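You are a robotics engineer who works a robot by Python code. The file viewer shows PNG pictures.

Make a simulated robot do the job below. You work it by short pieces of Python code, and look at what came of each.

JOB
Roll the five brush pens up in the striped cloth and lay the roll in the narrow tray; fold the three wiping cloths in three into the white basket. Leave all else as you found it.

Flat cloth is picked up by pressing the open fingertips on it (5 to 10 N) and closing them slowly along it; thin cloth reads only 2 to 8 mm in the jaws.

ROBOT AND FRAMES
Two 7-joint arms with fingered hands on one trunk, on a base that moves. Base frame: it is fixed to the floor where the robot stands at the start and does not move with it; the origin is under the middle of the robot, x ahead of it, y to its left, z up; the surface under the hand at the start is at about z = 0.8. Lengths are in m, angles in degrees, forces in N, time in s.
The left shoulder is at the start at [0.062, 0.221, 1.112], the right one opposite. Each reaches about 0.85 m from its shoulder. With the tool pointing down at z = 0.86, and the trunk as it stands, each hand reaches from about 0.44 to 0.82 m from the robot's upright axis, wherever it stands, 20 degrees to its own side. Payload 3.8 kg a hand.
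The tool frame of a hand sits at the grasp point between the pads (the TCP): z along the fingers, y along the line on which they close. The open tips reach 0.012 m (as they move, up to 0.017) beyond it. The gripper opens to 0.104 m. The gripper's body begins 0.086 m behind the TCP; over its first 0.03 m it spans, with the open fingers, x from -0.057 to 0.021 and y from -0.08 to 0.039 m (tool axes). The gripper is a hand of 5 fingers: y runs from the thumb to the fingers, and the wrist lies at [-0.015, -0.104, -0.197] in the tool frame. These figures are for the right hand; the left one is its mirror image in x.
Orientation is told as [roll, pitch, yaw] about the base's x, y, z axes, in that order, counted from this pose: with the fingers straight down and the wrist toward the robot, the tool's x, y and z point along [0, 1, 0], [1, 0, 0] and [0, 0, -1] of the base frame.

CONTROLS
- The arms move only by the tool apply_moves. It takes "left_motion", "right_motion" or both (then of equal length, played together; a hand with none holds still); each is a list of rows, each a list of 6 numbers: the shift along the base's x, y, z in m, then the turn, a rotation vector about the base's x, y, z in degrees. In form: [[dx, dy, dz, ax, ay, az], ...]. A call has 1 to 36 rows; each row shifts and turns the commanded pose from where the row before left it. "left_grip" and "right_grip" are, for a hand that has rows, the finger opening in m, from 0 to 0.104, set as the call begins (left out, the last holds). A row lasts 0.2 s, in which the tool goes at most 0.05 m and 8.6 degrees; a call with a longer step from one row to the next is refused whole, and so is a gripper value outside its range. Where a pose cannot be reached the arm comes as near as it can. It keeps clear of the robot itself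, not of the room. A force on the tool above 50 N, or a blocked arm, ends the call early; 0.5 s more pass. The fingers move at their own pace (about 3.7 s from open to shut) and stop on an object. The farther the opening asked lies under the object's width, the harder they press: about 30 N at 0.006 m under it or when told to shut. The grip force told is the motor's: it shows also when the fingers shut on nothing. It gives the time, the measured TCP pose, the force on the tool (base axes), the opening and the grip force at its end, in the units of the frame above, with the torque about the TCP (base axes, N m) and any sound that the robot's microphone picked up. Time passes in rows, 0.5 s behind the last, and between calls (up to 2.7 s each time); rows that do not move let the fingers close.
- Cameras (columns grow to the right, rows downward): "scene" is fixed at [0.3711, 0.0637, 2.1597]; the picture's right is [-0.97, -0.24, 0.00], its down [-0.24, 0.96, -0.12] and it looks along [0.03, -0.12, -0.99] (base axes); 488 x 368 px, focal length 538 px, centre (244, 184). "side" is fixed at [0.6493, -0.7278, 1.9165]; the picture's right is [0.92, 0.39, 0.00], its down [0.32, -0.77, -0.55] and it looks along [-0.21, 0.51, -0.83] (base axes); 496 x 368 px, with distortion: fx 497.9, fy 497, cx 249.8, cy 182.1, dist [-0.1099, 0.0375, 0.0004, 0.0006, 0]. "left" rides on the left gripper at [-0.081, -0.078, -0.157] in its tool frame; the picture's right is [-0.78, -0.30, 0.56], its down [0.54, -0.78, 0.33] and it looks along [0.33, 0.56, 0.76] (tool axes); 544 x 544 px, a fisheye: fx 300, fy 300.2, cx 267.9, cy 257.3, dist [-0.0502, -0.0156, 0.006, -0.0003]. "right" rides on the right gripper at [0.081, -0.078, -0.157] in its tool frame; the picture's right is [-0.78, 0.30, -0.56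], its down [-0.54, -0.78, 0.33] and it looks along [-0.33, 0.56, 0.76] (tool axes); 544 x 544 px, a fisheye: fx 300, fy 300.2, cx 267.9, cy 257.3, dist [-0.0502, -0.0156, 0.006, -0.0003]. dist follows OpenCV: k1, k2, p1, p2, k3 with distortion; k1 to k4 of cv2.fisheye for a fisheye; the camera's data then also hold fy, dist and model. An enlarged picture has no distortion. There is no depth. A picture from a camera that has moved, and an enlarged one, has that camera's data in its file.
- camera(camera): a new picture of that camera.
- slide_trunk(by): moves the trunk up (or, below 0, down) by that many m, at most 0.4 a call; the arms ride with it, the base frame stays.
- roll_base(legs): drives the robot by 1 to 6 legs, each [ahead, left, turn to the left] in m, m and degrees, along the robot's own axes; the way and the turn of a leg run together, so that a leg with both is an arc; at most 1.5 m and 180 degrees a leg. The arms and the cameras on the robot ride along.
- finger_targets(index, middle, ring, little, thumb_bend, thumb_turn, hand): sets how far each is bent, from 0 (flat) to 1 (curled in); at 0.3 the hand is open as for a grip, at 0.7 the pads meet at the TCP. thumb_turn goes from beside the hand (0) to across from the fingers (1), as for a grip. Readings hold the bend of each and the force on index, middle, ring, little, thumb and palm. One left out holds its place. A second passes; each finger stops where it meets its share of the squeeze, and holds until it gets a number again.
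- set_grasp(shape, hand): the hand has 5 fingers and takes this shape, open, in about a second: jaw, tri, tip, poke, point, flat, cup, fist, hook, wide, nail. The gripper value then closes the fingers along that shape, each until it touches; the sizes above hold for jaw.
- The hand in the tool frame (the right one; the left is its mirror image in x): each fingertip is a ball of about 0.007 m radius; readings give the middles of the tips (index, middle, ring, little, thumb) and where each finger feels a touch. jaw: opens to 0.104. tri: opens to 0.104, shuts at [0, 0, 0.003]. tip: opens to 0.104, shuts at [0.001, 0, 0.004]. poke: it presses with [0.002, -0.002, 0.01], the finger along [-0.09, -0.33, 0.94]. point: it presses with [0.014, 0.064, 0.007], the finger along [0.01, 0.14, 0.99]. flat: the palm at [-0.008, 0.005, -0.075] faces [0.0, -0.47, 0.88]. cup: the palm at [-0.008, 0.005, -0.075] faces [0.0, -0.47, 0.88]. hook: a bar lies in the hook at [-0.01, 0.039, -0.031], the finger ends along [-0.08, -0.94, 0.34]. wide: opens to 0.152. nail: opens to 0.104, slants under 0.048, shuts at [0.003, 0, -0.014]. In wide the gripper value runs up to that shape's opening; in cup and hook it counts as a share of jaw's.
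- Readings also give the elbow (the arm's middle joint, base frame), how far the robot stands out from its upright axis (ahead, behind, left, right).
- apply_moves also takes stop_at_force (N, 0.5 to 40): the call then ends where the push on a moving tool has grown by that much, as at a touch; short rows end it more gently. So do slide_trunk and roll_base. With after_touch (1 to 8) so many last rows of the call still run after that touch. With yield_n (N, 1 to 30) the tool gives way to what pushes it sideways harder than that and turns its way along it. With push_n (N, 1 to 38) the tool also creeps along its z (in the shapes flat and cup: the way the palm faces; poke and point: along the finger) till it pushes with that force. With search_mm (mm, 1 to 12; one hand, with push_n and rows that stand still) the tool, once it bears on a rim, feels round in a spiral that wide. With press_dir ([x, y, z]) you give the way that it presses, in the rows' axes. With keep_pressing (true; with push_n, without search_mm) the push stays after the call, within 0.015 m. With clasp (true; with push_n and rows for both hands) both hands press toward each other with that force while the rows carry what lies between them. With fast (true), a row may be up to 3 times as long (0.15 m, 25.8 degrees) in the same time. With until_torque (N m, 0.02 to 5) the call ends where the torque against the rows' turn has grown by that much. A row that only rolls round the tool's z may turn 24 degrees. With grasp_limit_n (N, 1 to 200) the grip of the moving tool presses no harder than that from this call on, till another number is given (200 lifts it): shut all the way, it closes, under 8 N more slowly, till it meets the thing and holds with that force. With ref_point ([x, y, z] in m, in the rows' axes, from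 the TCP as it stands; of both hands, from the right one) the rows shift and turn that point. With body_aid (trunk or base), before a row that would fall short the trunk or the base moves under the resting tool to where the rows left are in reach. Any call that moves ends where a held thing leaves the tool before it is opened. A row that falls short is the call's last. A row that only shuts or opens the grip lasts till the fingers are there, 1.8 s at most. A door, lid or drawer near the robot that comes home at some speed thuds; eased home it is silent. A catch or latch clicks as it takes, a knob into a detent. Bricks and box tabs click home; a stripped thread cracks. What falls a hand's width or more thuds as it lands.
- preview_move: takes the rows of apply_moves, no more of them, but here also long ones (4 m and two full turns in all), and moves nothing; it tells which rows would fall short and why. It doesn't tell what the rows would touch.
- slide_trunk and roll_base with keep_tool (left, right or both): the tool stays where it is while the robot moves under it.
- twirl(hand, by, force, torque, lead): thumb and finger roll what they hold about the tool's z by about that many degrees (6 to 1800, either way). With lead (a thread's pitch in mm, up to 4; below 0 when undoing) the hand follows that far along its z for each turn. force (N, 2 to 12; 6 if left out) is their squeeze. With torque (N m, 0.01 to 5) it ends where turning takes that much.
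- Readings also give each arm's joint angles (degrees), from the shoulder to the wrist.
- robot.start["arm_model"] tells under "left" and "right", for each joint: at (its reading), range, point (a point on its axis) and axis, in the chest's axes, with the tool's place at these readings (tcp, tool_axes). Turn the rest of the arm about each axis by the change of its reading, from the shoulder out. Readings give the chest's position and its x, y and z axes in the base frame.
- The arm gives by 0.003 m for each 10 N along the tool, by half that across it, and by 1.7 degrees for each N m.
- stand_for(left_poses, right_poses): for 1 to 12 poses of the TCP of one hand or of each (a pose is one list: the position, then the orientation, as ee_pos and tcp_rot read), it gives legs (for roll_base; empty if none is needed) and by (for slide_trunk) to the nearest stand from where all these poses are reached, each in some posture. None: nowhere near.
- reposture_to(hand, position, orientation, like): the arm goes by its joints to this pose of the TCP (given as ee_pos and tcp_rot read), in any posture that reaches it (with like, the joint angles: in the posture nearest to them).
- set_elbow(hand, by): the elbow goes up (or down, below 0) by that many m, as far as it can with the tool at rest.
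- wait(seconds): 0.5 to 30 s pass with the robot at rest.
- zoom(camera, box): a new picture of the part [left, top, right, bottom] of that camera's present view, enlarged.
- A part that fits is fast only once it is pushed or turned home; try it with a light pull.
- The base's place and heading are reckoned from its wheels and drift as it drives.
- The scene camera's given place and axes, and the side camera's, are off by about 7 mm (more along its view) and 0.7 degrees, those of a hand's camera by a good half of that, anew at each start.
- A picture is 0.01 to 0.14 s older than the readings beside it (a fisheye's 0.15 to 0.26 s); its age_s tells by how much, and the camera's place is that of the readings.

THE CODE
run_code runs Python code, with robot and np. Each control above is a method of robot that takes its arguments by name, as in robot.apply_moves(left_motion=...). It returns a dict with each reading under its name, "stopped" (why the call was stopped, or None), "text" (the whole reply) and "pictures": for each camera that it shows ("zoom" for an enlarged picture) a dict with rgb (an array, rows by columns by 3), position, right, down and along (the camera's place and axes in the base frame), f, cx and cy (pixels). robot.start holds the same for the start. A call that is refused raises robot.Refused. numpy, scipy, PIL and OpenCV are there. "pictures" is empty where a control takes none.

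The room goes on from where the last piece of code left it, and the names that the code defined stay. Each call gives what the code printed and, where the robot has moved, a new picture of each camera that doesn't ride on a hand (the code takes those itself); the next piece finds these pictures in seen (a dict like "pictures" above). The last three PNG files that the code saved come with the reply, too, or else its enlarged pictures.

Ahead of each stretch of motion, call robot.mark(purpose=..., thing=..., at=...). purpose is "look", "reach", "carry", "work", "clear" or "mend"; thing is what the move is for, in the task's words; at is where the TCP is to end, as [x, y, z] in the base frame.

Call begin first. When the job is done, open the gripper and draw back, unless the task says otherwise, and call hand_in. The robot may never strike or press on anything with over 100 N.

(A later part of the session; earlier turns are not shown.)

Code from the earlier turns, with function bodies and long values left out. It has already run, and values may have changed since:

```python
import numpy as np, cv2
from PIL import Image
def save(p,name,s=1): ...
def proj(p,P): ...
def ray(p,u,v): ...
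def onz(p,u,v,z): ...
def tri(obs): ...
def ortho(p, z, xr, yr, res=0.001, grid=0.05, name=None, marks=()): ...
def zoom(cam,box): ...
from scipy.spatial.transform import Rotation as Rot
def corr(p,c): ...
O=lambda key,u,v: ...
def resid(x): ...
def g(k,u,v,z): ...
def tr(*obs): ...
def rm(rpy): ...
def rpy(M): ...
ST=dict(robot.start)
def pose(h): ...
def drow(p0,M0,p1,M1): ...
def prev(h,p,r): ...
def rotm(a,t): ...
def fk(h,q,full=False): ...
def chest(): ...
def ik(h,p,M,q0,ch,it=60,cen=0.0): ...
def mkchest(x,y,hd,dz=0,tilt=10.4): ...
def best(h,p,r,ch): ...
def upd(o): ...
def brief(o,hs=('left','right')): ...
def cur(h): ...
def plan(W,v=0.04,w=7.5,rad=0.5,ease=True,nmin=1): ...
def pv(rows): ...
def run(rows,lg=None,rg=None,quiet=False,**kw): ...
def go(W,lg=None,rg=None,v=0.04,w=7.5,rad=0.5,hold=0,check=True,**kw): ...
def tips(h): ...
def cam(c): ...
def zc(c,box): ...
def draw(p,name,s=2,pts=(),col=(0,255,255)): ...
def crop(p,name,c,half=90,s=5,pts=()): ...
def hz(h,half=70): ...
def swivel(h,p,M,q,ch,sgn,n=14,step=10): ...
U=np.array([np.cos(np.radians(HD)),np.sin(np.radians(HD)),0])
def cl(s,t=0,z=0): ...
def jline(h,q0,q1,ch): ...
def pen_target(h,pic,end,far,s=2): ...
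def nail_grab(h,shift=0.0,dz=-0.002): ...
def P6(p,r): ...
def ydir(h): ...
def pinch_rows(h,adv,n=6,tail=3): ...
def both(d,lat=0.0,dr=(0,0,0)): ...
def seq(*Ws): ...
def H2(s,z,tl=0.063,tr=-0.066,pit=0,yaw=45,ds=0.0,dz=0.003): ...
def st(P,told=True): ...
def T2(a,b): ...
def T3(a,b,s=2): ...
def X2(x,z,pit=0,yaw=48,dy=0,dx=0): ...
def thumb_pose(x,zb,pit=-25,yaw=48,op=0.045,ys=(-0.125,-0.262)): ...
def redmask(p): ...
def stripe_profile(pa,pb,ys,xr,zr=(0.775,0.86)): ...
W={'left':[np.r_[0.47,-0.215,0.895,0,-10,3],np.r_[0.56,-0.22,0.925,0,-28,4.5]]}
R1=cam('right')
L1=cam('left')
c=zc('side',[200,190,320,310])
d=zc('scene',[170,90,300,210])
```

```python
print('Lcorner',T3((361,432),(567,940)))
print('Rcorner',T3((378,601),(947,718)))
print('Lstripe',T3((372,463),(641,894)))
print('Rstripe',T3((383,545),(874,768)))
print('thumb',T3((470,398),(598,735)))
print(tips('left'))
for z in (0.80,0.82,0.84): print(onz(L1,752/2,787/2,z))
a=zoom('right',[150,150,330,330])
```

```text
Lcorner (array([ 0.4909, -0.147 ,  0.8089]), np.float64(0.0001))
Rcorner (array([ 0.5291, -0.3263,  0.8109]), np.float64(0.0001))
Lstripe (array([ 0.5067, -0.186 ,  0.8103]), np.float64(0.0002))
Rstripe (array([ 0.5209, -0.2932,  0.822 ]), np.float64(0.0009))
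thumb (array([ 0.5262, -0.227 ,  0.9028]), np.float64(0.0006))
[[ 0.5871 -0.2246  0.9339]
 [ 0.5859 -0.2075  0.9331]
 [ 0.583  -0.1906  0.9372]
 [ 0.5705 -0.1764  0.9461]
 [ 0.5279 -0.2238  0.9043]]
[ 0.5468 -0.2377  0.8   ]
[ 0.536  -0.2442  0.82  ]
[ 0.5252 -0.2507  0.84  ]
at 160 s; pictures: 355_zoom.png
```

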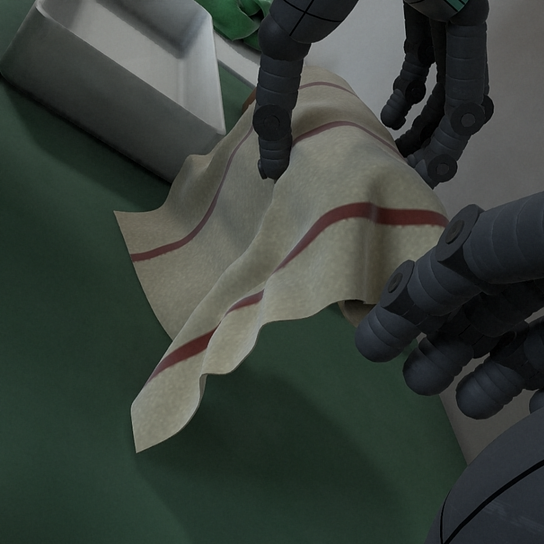

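```python
robot.mark(purpose='work',thing='roll of brush pens',at=[0.59,-0.22,0.94])
Rn=Rot.from_rotvec(np.radians([8,0,0])).as_matrix()@rm([0,-48,4.5])
W={'left':[np.r_[0.59,-0.215,0.94,rpy(Rn)]]}
o=go(W,v=0.012,w=4)
R1=cam('right'); draw(R1,'b.png',2); L1=cam('left'); draw(L1,'a.png',2)
c=zc('side',[220,190,340,310]); d=zc('scene',[150,70,280,190])
Image.fromarray(np.hstack([draw(c,None,1)[:368],draw(d,None,1)[:368]])).save('c.png')
```

```text
preview 7 rows: every row is in reach
t 162.1 stopped: None
  left p [0.59, -0.2148, 0.9398] r [11.8, -48.2, -3.9] F [1.0, 0.2, -1.2] gap 0.0456 gf 9.7 ff [5.3, 4.0, 0.5, 0.1, 5.1, 0.0] q [54.7, 15.6, -89.8, 88.3, -35.1, -76.3, 91.9]
  | left joints allow a turn about the tool's z of: [110.0, -90.0]
at 163 s; pictures: scene, side, b.png, a.png, c.png
```

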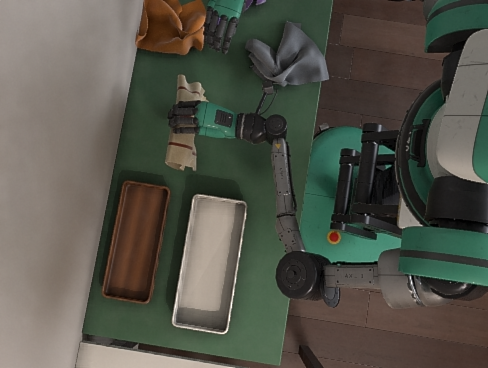

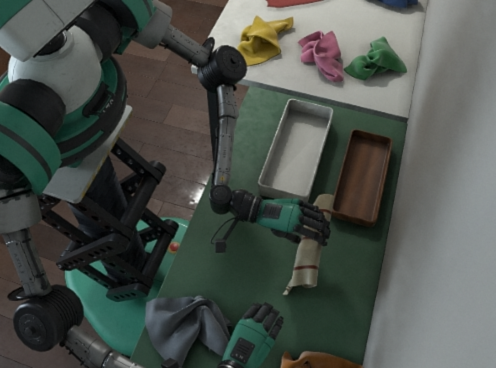

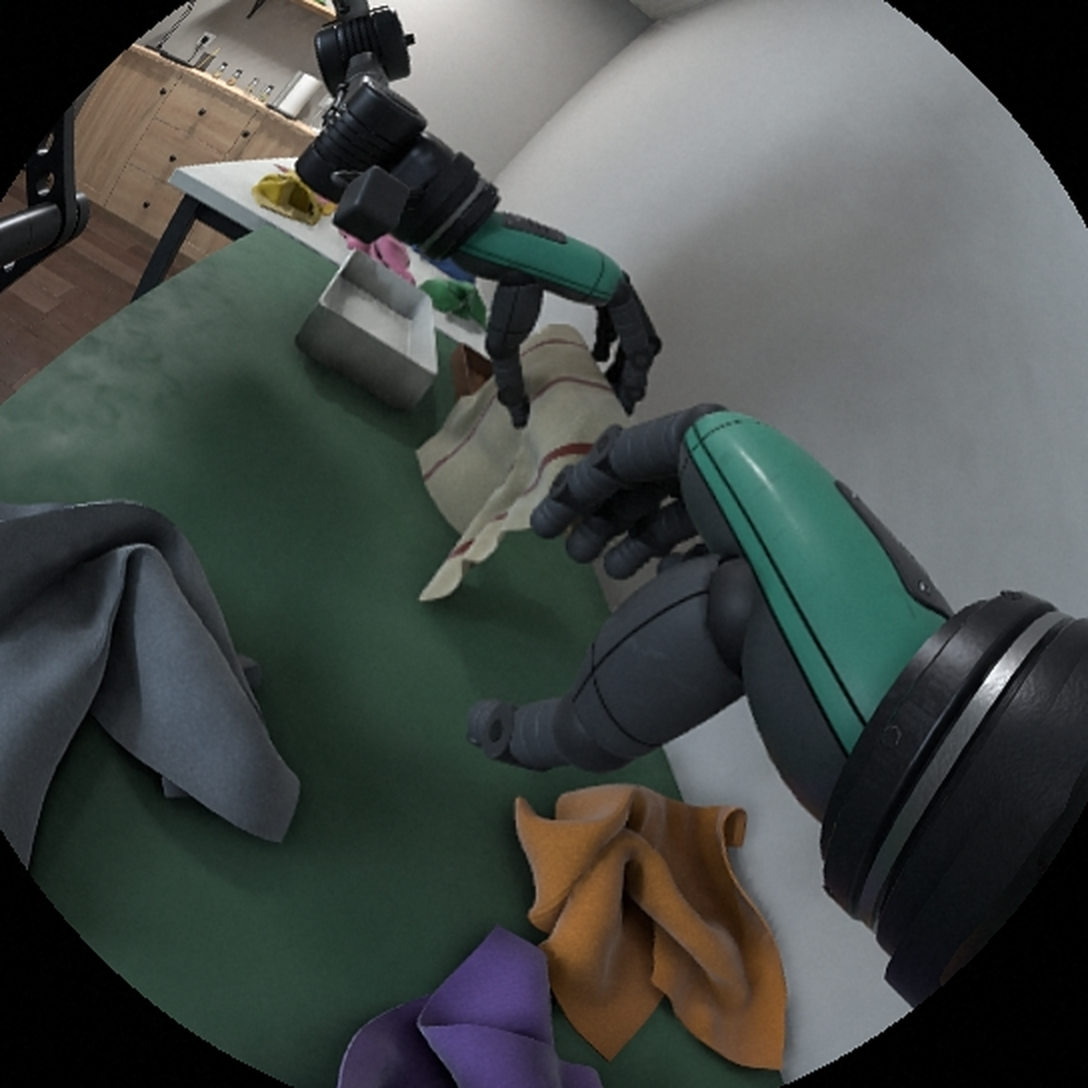

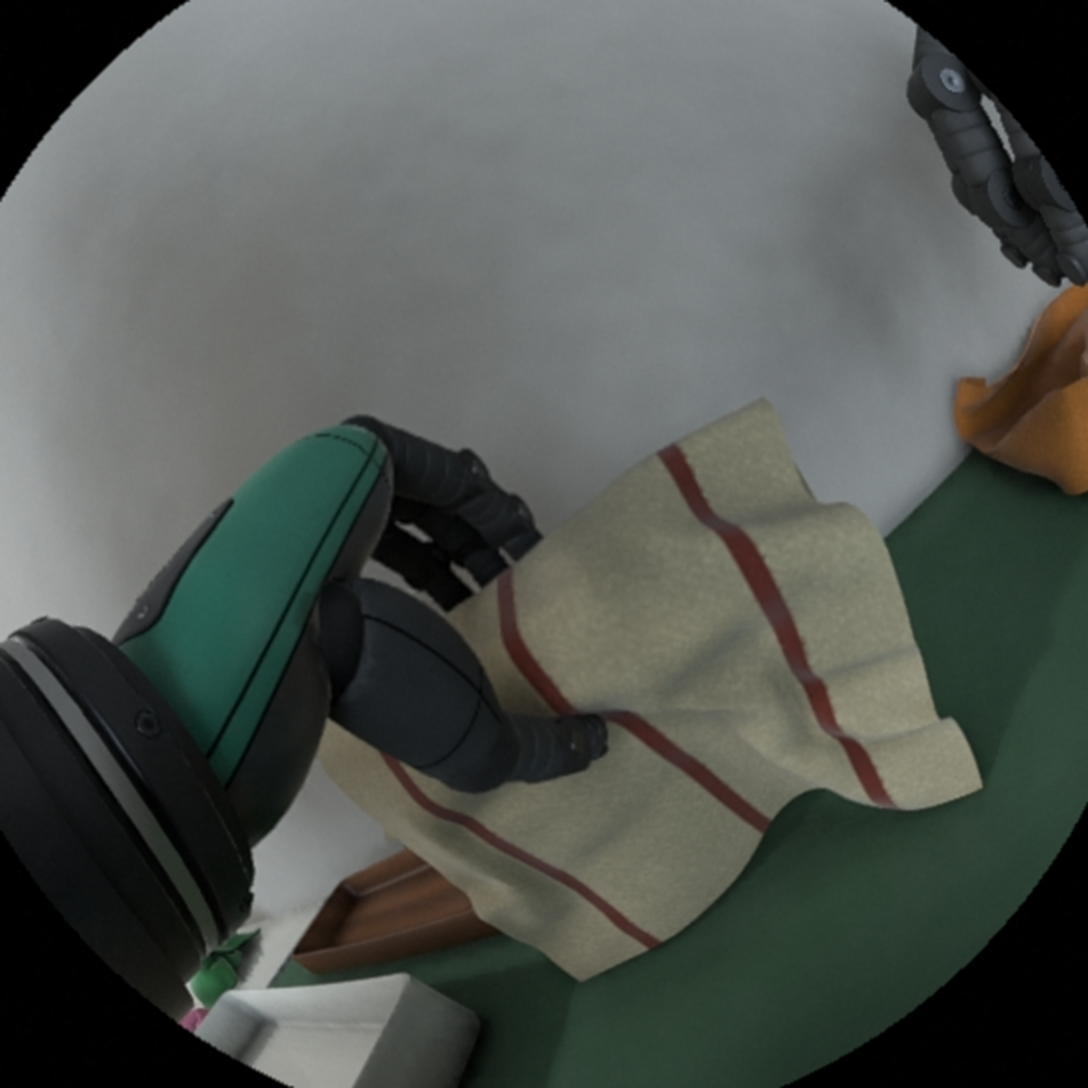

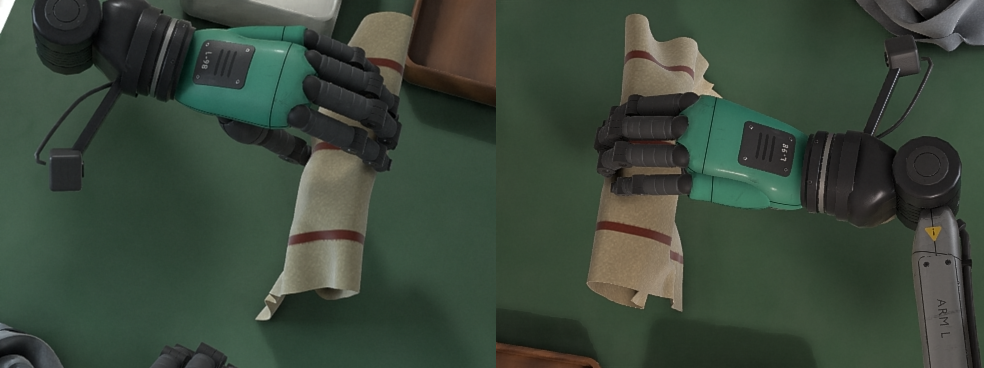

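```python
print('Lcorner',T3((416,452),(582,980)))
print('Rcorner',T3((420,600),(982,789)))
print('Lstripe',T3((424,480),(654,944)))
print('Rstripe',T3((450,555),(888,806)))
print('Rcrease',T3((459,589),(948,718)))
print(tips('left'))
for z in (0.81,0.82,0.84): print(onz(L1,765/2,828/2,z),onz(L1,818/2,788/2,z))
a=zoom('right',[180,170,330,320])
```

```text
Lcorner (array([ 0.5399, -0.1324,  0.8138]), np.float64(0.0009))
Rcorner (array([ 0.5567, -0.3026,  0.8078]), np.float64(0.0002))
Lstripe (array([ 0.551 , -0.1677,  0.8132]), np.float64(0.0015))
Rstripe (array([ 0.5636, -0.2719,  0.825 ]), np.float64(0.0019))
Rcrease (array([ 0.5723, -0.3028,  0.83  ]), np.float64(0.0031))
[[ 0.6122 -0.2216  0.9564]
 [ 0.6111 -0.2046  0.9581]
 [ 0.6066 -0.1884  0.9636]
 [ 0.5916 -0.1754  0.97  ]
 [ 0.5667 -0.2138  0.909 ]]
[ 0.5979 -0.2141  0.81  ] [ 0.6048 -0.2402  0.81  ]
[ 0.5876 -0.2203  0.82  ] [ 0.5941 -0.2448  0.82  ]
[ 0.5669 -0.2327  0.84  ] [ 0.5726 -0.254   0.84  ]
at 163 s; pictures: 363_zoom.png
```

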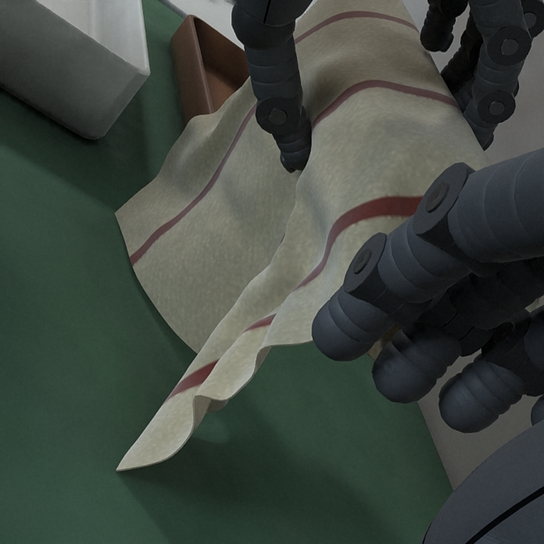

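```python
robot.mark(purpose='work',thing='roll of brush pens',at=[0.525,-0.22,0.912])
rows={'left':[[-0.004,0,-0.004,0,0,0],[-0.012,-0.001,-0.005,0,0,0],[-0.016,-0.001,-0.005,0,0,0],[-0.016,-0.001,-0.006,0,0,0],[-0.012,-0.001,-0.005,0,0,0],[-0.005,0,-0.003,0,0,0]]}
if pv(rows): o=run(rows)
R1=cam('right'); draw(R1,'b.png',2); L1=cam('left'); draw(L1,'a.png',2)
c=zc('side',[200,190,320,310]); d=zc('scene',[170,80,300,200])
Image.fromarray(np.hstack([draw(c,None,1)[:368],draw(d,None,1)[:368]])).save('c.png')
```

```text
preview 6 rows: every row is in reach
t 164.2 stopped: None
  left p [0.5246, -0.2186, 0.9117] r [11.7, -48.2, -3.8] F [0.7, -0.3, -1.0] gap 0.0456 gf 9.5 ff [5.3, 3.9, 0.6, 0.0, 4.9, 0.0] q [49.3, 17.7, -94.1, 95.5, -40.7, -84.0, 93.2]
  | left joints allow a turn about the tool's z of: [120.0, -90.0]
at 164 s; pictures: scene, side, b.png, a.png, c.png
```

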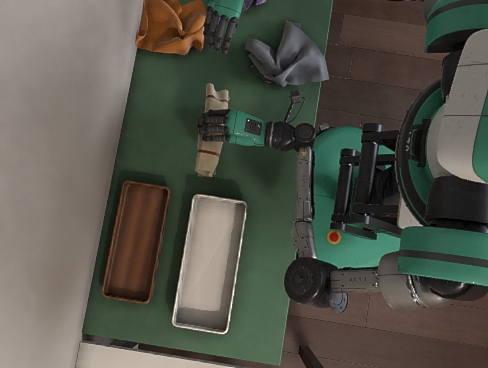

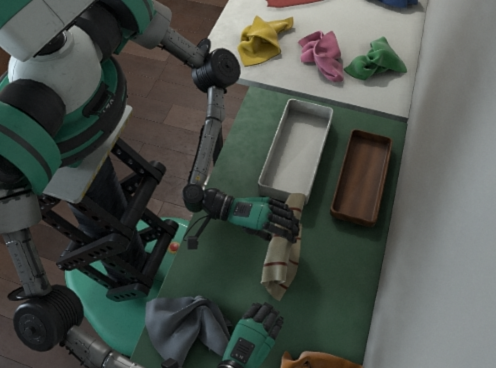

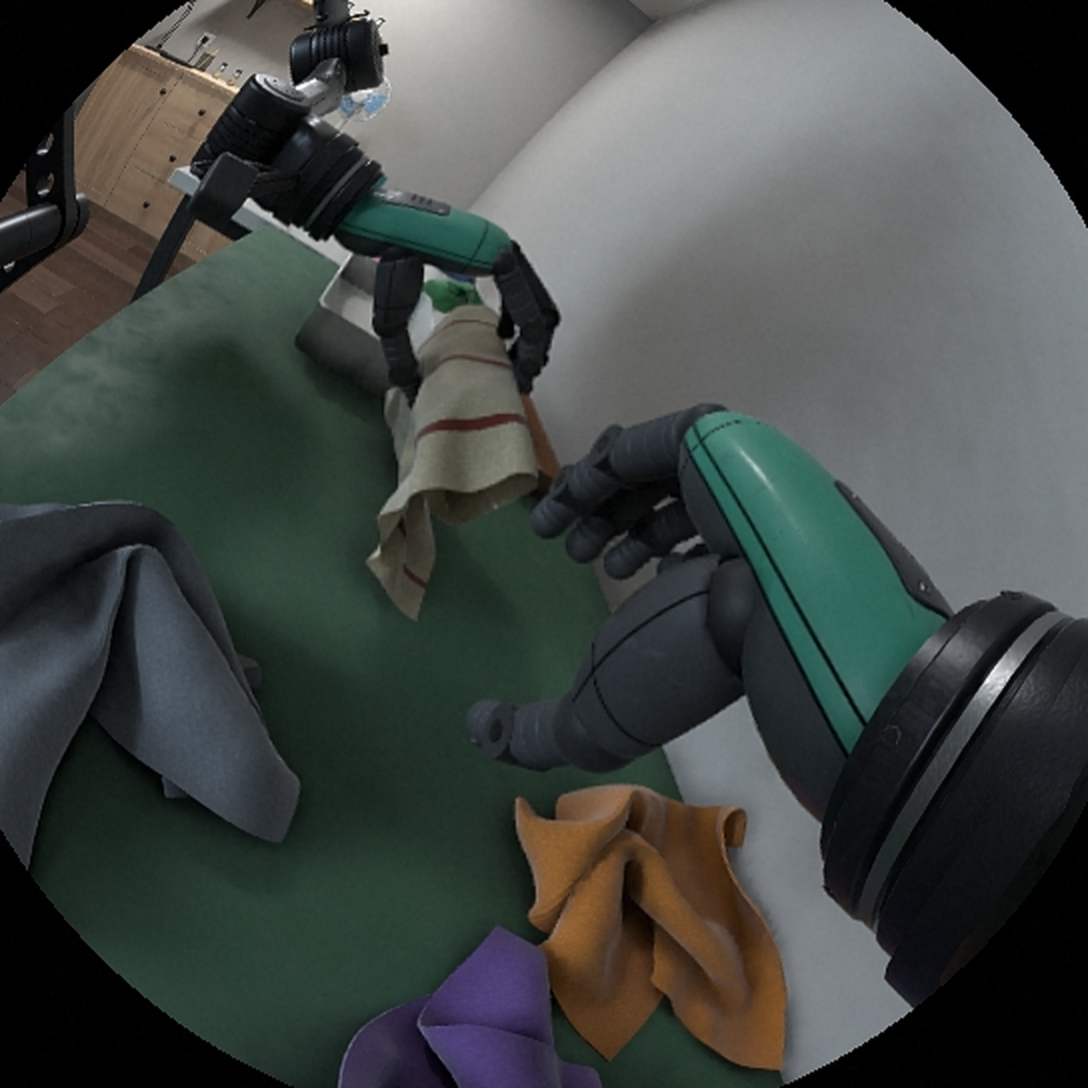

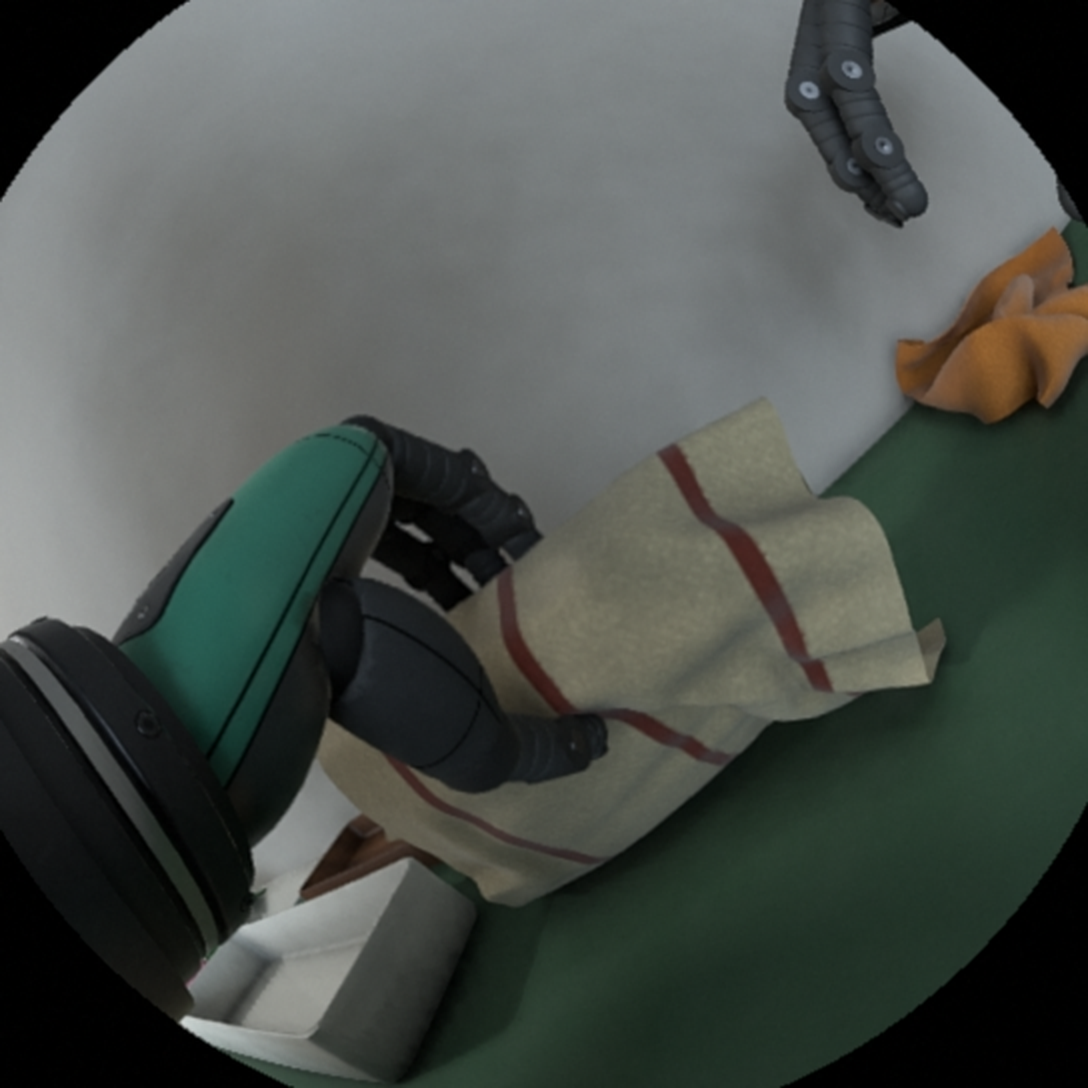

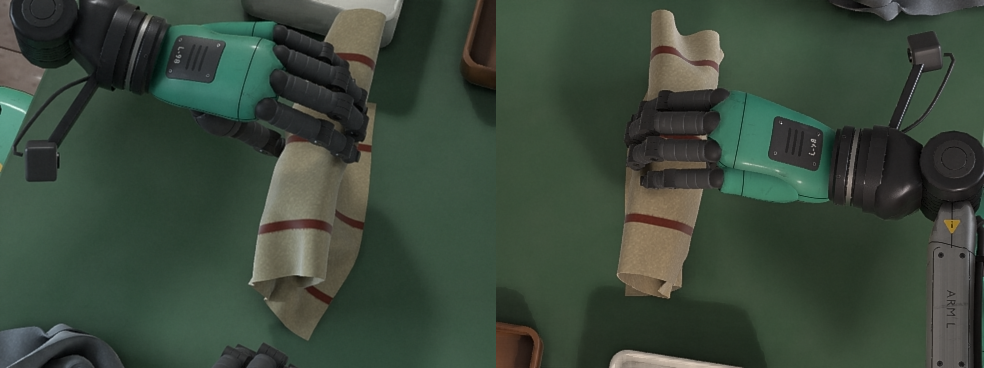

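```python
robot.mark(purpose='work',thing='roll of brush pens',at=[0.468,-0.222,0.818])
Rn=Rot.from_rotvec(np.radians([3,0,0])).as_matrix()@rm([0,-30,4.5])
W={'left':[np.r_[0.495,-0.22,0.868,rpy(Rn)],np.r_[0.472,-0.222,0.828,0,-3,4.5]]}
o=go(W,v=0.014,w=5)
o=go({'left':[np.r_[0.468,-0.222,0.8175,0,0,4.5]]},v=0.004,stop_at_force=2.5)
a=zoom('right',[110,180,260,330]); b=zoom('left',[200,200,460,460])
c=zc('side',[200,200,310,310]); d=zc('scene',[190,80,320,200])
Image.fromarray(np.hstack([draw(c,None,1)[:368],draw(d,None,1)[:368]])).save('c.png'); draw(a,'a.png',1.5); draw(b,'b.png',1.5)
```

```text
preview 11 rows: every row is in reach
t 166.8 stopped: None
  left p [0.4724, -0.2223, 0.8284] r [-0.1, -2.8, 4.2] F [0.6, 0.1, -1.3] gap 0.0464 gf 10.5 ff [5.5, 4.1, 0.5, 0.0, 5.3, 0.0] q [46.6, 18.7, -79.1, 96.7, 7.6, -78.7, 77.8]
  | left joints allow a turn about the tool's z of: [170.0, -80.0]
preview 5 rows: every row is in reach
t 168.4 stopped: stopped in row 5 (left hand): the force on the tool changed by as much as was asked; the commanded pose now lies on the row's line, as far along as the tool got
  left p [0.4694, -0.2215, 0.8202] r [-0.1, -0.6, 4.5] F [0.4, 0.0, 0.0] gap 0.0464 gf 10.5 ff [5.5, 4.1, 0.5, 0.0, 5.0, 0.0] q [46.2, 18.4, -78.5, 95.5, 9.5, -78.3, 76.9]
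  | left joints allow a turn about the tool's z of: [160.0, -90.0] / stopped in row 5 (left hand): the force on the tool changed by as much as was asked; the commanded pose now lies on the row's line, as far along as the tool got
at 168 s; pictures: scene, side, c.png, a.png, b.png
```

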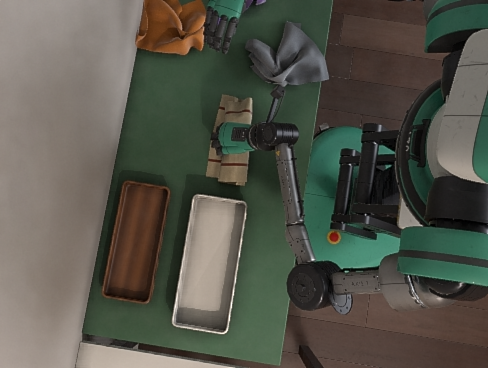

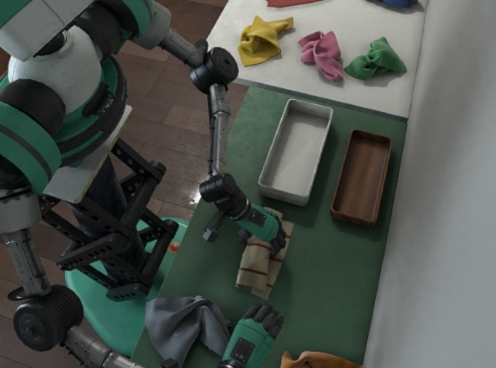

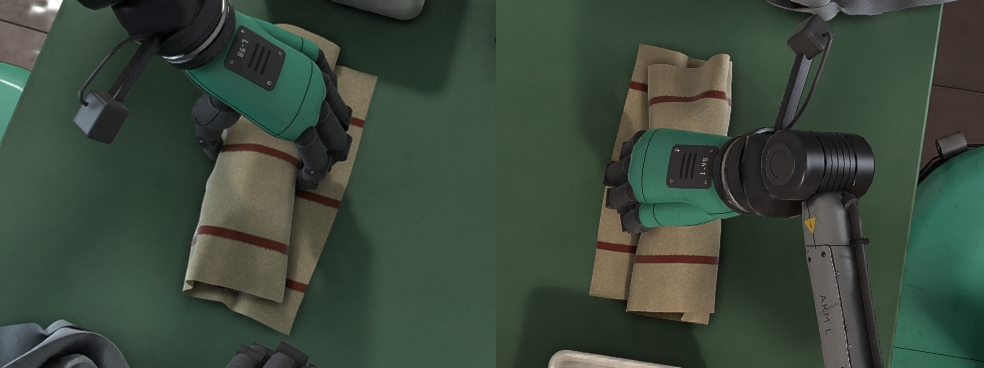

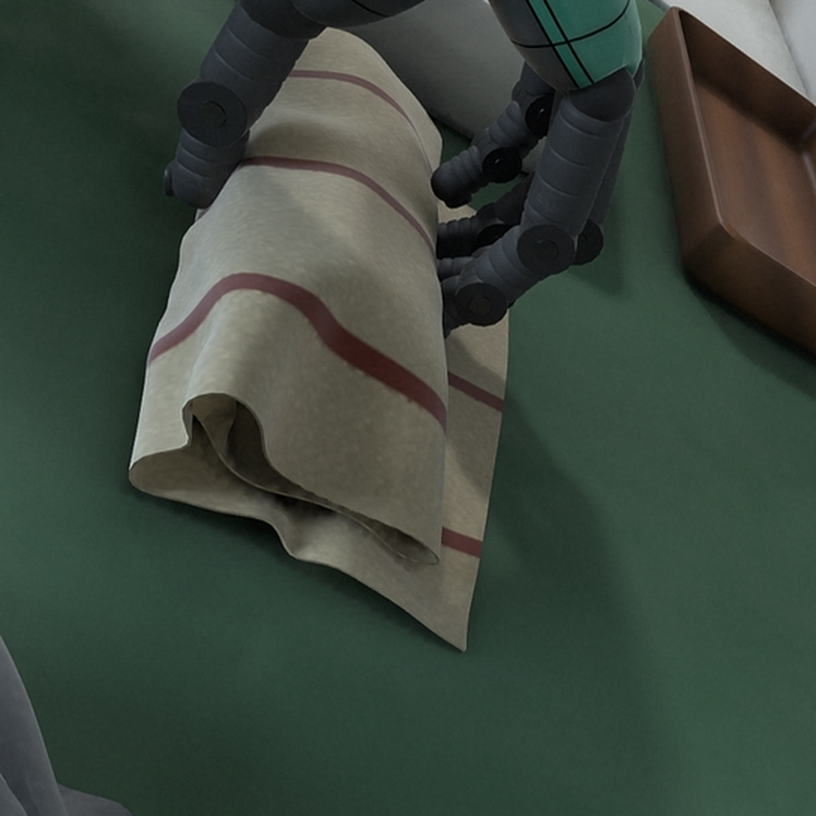

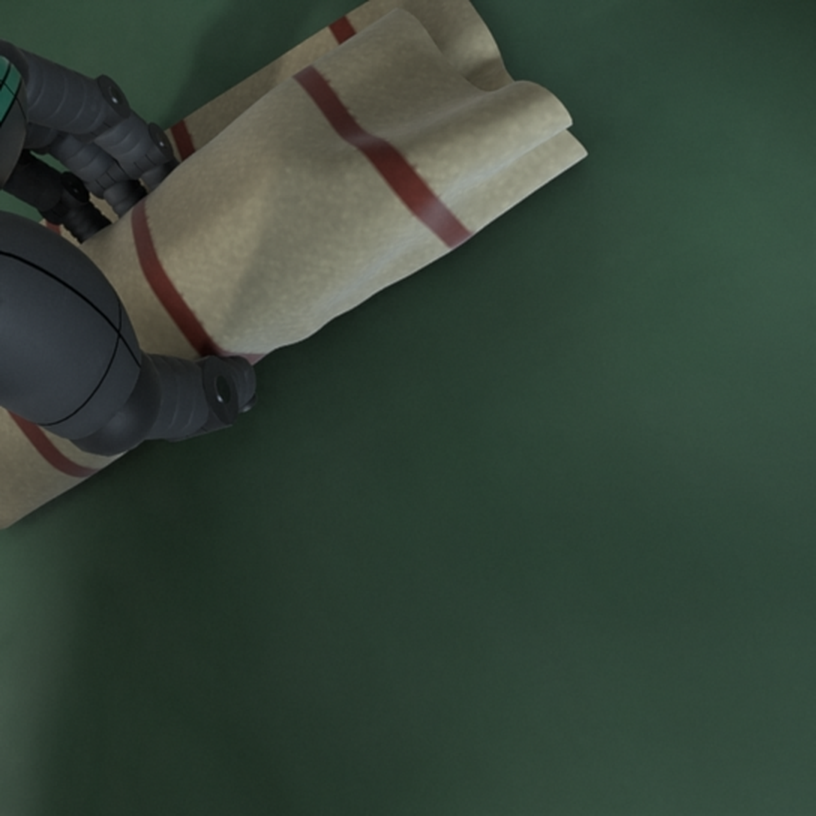

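```python
robot.mark(purpose='clear',thing='roll of brush pens',at=[0.45,-0.222,0.885])
o=run({'left':[[0]*6]*4},lg=0.078)
W={'left':[np.r_[0.468,-0.222,0.86,0,-3,4.5],np.r_[0.43,-0.225,0.875,0,-26,4.5]]}
o=go(W,v=0.02,w=7)
o=upd(robot.set_grasp(shape='flat',hand='left')); brief(o,['left'])
print(tips('left'))
a=zoom('right',[110,180,260,330]); R1=cam('right'); draw(R1,'b.png',2)
c=zc('side',[200,200,310,310]); d=zc('scene',[190,80,320,200])
Image.fromarray(np.hstack([draw(c,None,1)[:368],draw(d,None,1)[:368]])).save('c.png'); draw(a,'a.png',1.5)
```

```text
t 169.9 stopped: None
  left p [0.4693, -0.2216, 0.82] r [-0.1, -0.6, 4.5] F [0.7, -0.2, -0.7] gap 0.0784 gf 0.1 ff [0.0, 0.0, 0.0, 0.0, 0.1, 0.0] q [46.1, 18.4, -78.5, 95.5, 9.4, -78.3, 76.9]
  | left joints allow a turn about the tool's z of: [160.0, -90.0]
preview 7 rows: every row is in reach
t 171.8 stopped: None
  left p [0.4296, -0.2253, 0.8751] r [0.2, -25.7, 4.6] F [0.7, 0.0, -0.5] gap 0.0784 gf 0.2 ff [0.1, 0.1, 0.1, 0.0, 0.0, 0.1] q [43.2, 22.4, -90.0, 111.6, -22.4, -89.2, 90.1]
  | left joints allow a turn about the tool's z of: [110.0, -70.0]
t 172.7 stopped: None
  left p [0.4298, -0.2254, 0.8753] r [0.2, -25.7, 4.6] F [0.7, 0.0, -0.4] gap 0.0959 gf 0.2 ff [0.1, 0.1, 0.0, 0.1, 0.0, 0.1] q [43.2, 22.3, -90.0, 111.5, -22.3, -89.2, 90.1]
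[[ 0.5061 -0.2316  0.9383]
 [ 0.5142 -0.2073  0.9362]
 [ 0.5022 -0.1872  0.9321]
 [ 0.4758 -0.1679  0.9346]
 [ 0.4614 -0.2713  0.9397]]
at 173 s; pictures: scene, side, b.png, c.png, a.png
```

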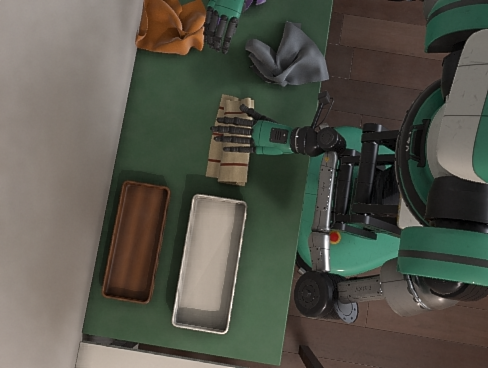

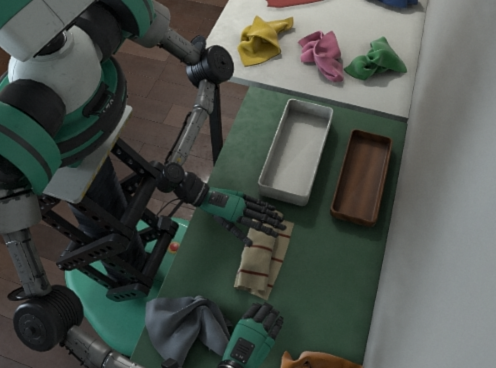

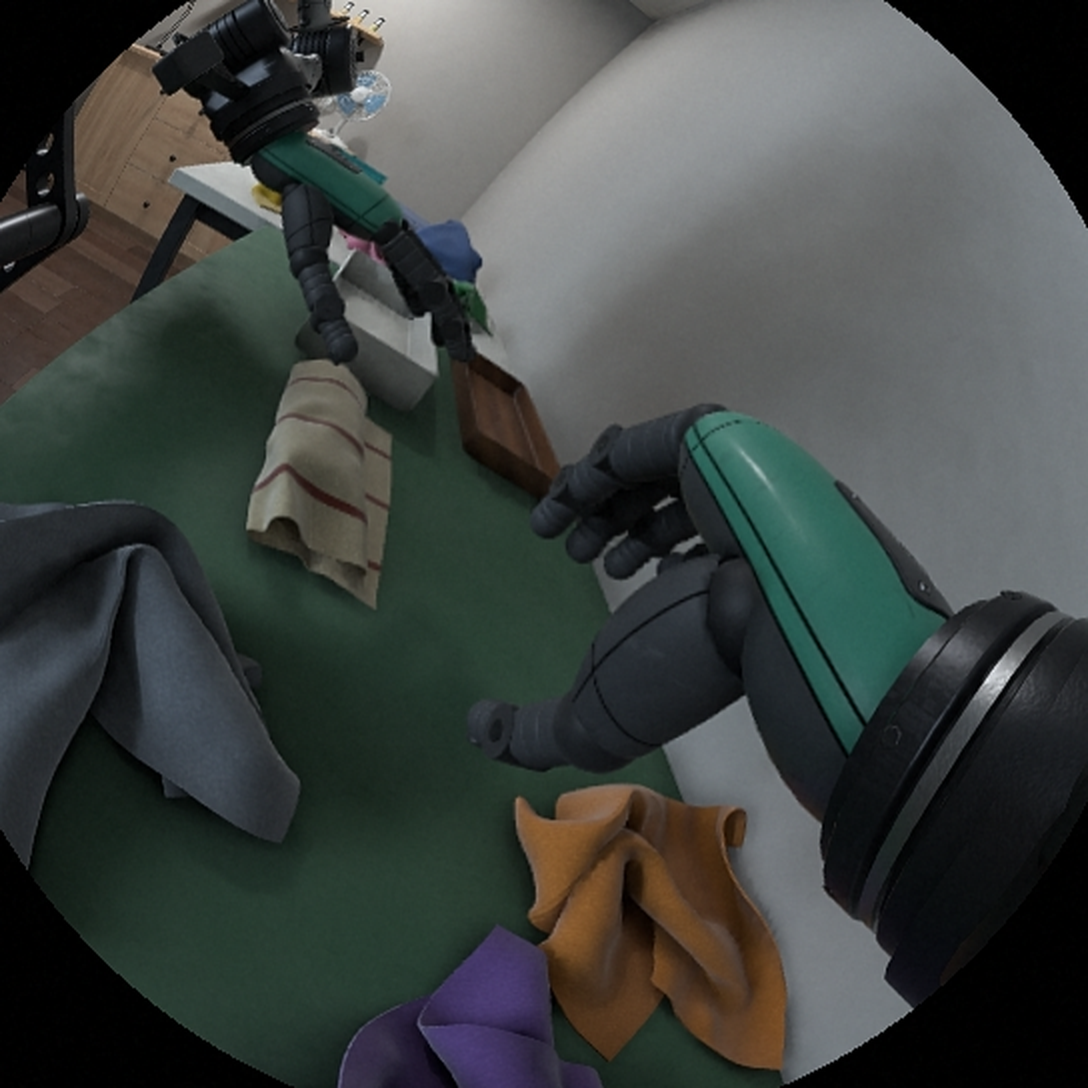

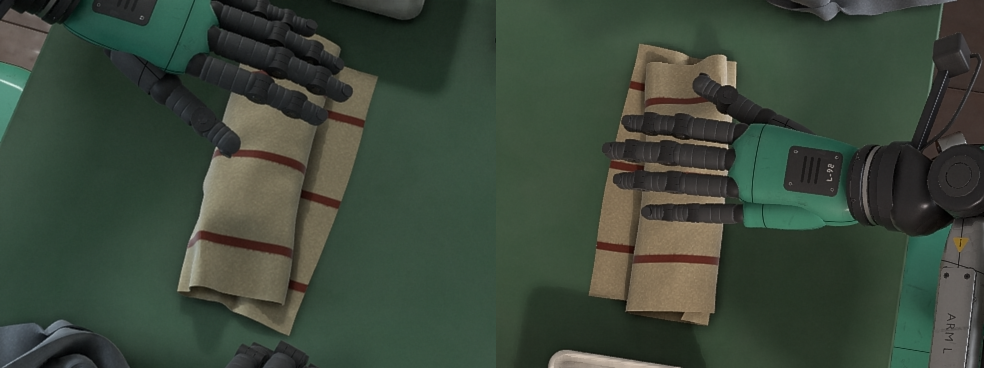

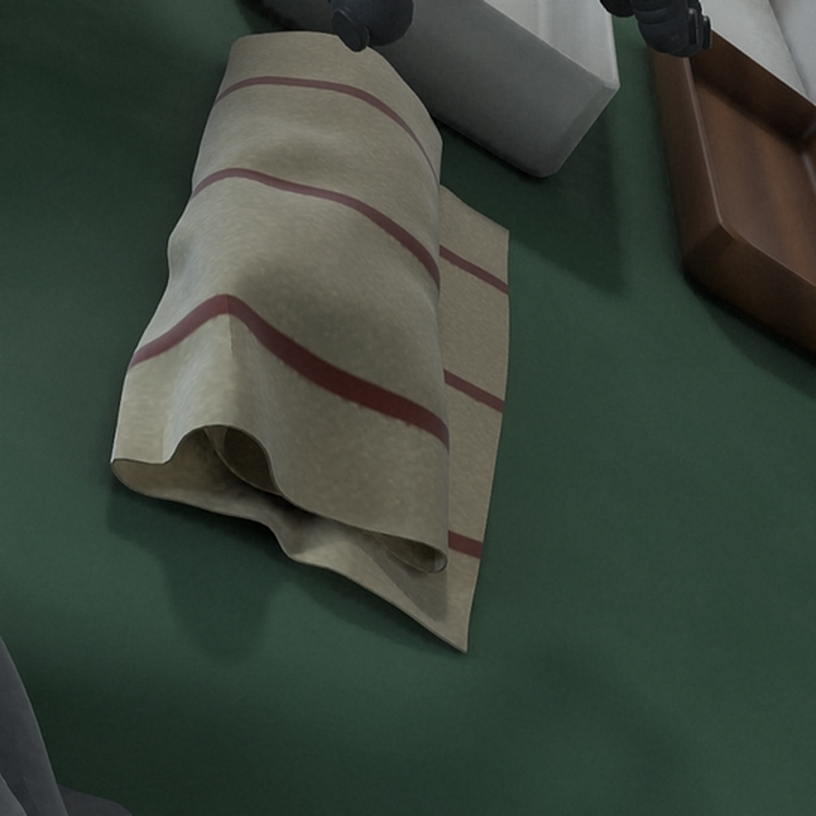

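```python
robot.mark(purpose='reach',thing='roll of brush pens',at=[0.405,-0.24,0.775])
o=go({'left':[np.r_[0.405,-0.24,0.79,0,-31,4.5]]},v=0.025)
o=go({'left':[np.r_[0.405,-0.24,0.764,0,-31,4.5]]},v=0.004,stop_at_force=2.0)
print(tips('left'), ST['left_elbow'] if 'left_elbow' in ST else [k for k in ST if 'elbow' in k])
R1=cam('right'); draw(R1,'b.png',2); a=zoom('right',[80,170,250,330]); draw(a,'a.png',1.5)
print(pv({'left':[list(U*0.01)+[0,0,0]]*15}))
```

```text
preview 5 rows: every row is in reach
t 174.2 stopped: None
  left p [0.4048, -0.2402, 0.7891] r [-0.3, -30.9, 4.6] F [0.8, -0.3, -0.8] gap 0.0959 gf 0.1 ff [0.0, 0.1, 0.0, 0.0, 0.1, 0.0] q [36.7, 17.1, -98.5, 96.1, -36.3, -85.4, 103.3]
  | left joints allow a turn about the tool's z of: [120.0, -90.0]
preview 8 rows: every row is in reach
t 176.4 stopped: stopped in row 8 (left hand): the force on the tool changed by as much as was asked; the commanded pose now lies on the row's line, as far along as the tool got
  left p [0.4052, -0.2395, 0.7663] r [0.1, -31.1, 4.4] F [0.9, 0.2, 0.7] gap 0.0959 gf 0.1 ff [0.0, 0.1, 0.1, 0.0, 0.0, 0.0] q [35.2, 15.8, -98.9, 91.2, -38.0, -83.3, 105.7]
  | left joints allow a turn about the tool's z of: [120.0, -80.0] / stopped in row 8 (left hand): the force on the tool changed by as much as was asked; the commanded pose now lies on the row's line, as far along as the tool got
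[[ 0.4754 -0.246   0.8372]
 [ 0.485  -0.2227  0.8375]
 [ 0.4739 -0.2011  0.8378]
 [ 0.4458 -0.1829  0.8323]
 [ 0.4326 -0.2776  0.836 ]] [0.172, 0.0641, 1.002]
preview 15 rows: every row is in reach
True
at 176 s; pictures: scene, side, b.png, a.png
```

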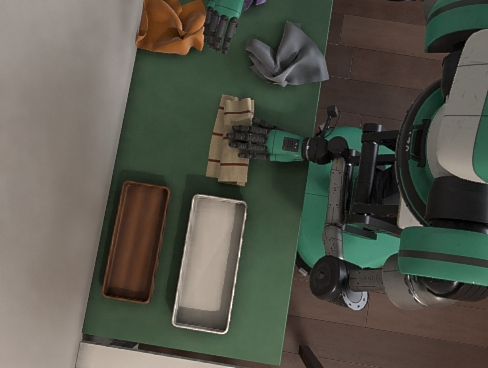

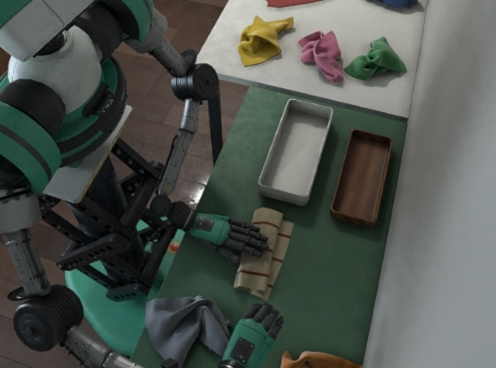

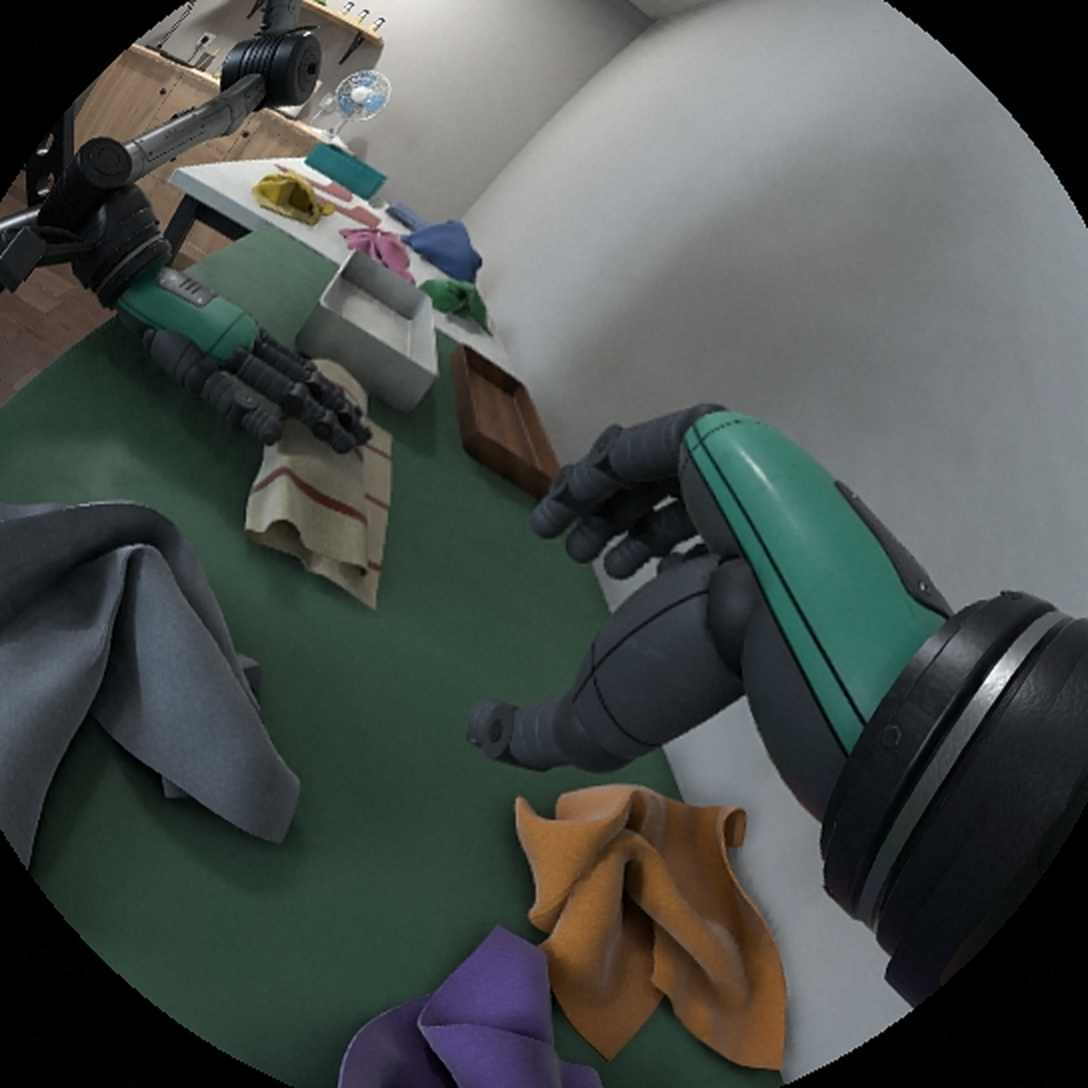

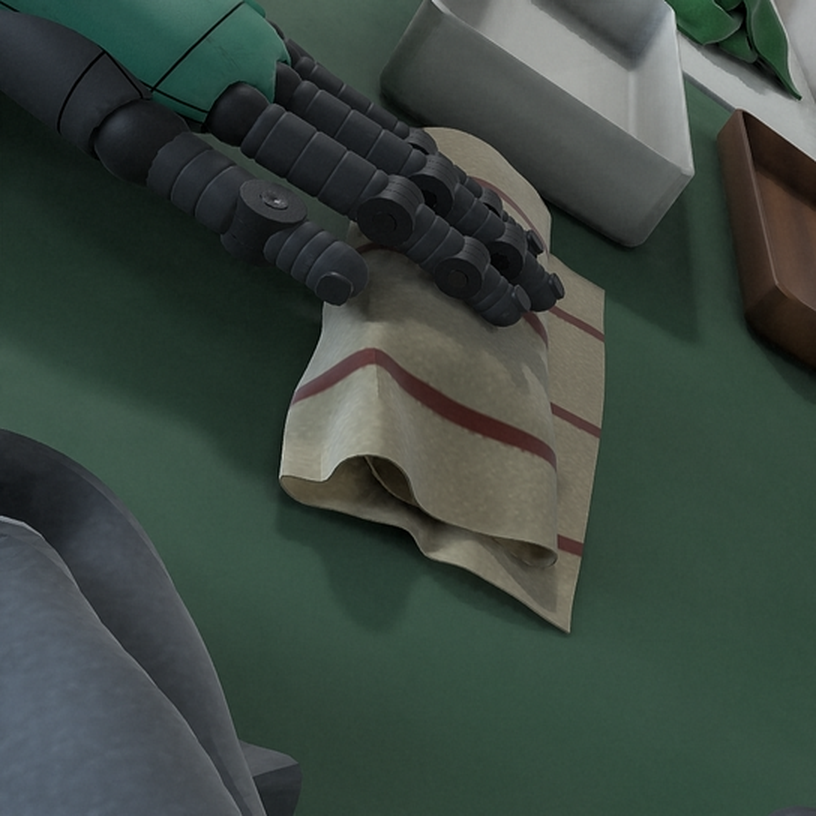

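```python
robot.mark(purpose='work',thing='roll of brush pens',at=[0.48,-0.234,0.767])
rows={'left':[list(U*d)+[0,0,0] for d in [0.004]+[0.008]*8+[0.005]]}
o=run(rows,push_n=1.5)
a=zoom('right',[100,170,270,330]); draw(a,'a.png',1.5)
c=zc('side',[200,200,310,310]); d=zc('scene',[180,80,310,200])
Image.fromarray(np.hstack([draw(c,None,1)[:368],draw(d,None,1)[:368]])).save('c.png')
```

```text
t 178.9 stopped: None
  left p [0.4779, -0.2346, 0.7612] r [0.1, -31.1, 4.3] F [0.3, -0.3, 0.1] gap 0.0 gf 0.1 ff [0.0, 0.0, 0.1, 0.0, 0.0, 0.0] q [38.7, 12.9, -93.9, 80.7, -34.7, -73.3, 105.4]
  | left joints allow a turn about the tool's z of: [110.0, -60.0]
at 179 s; pictures: scene, side, a.png, c.png
```

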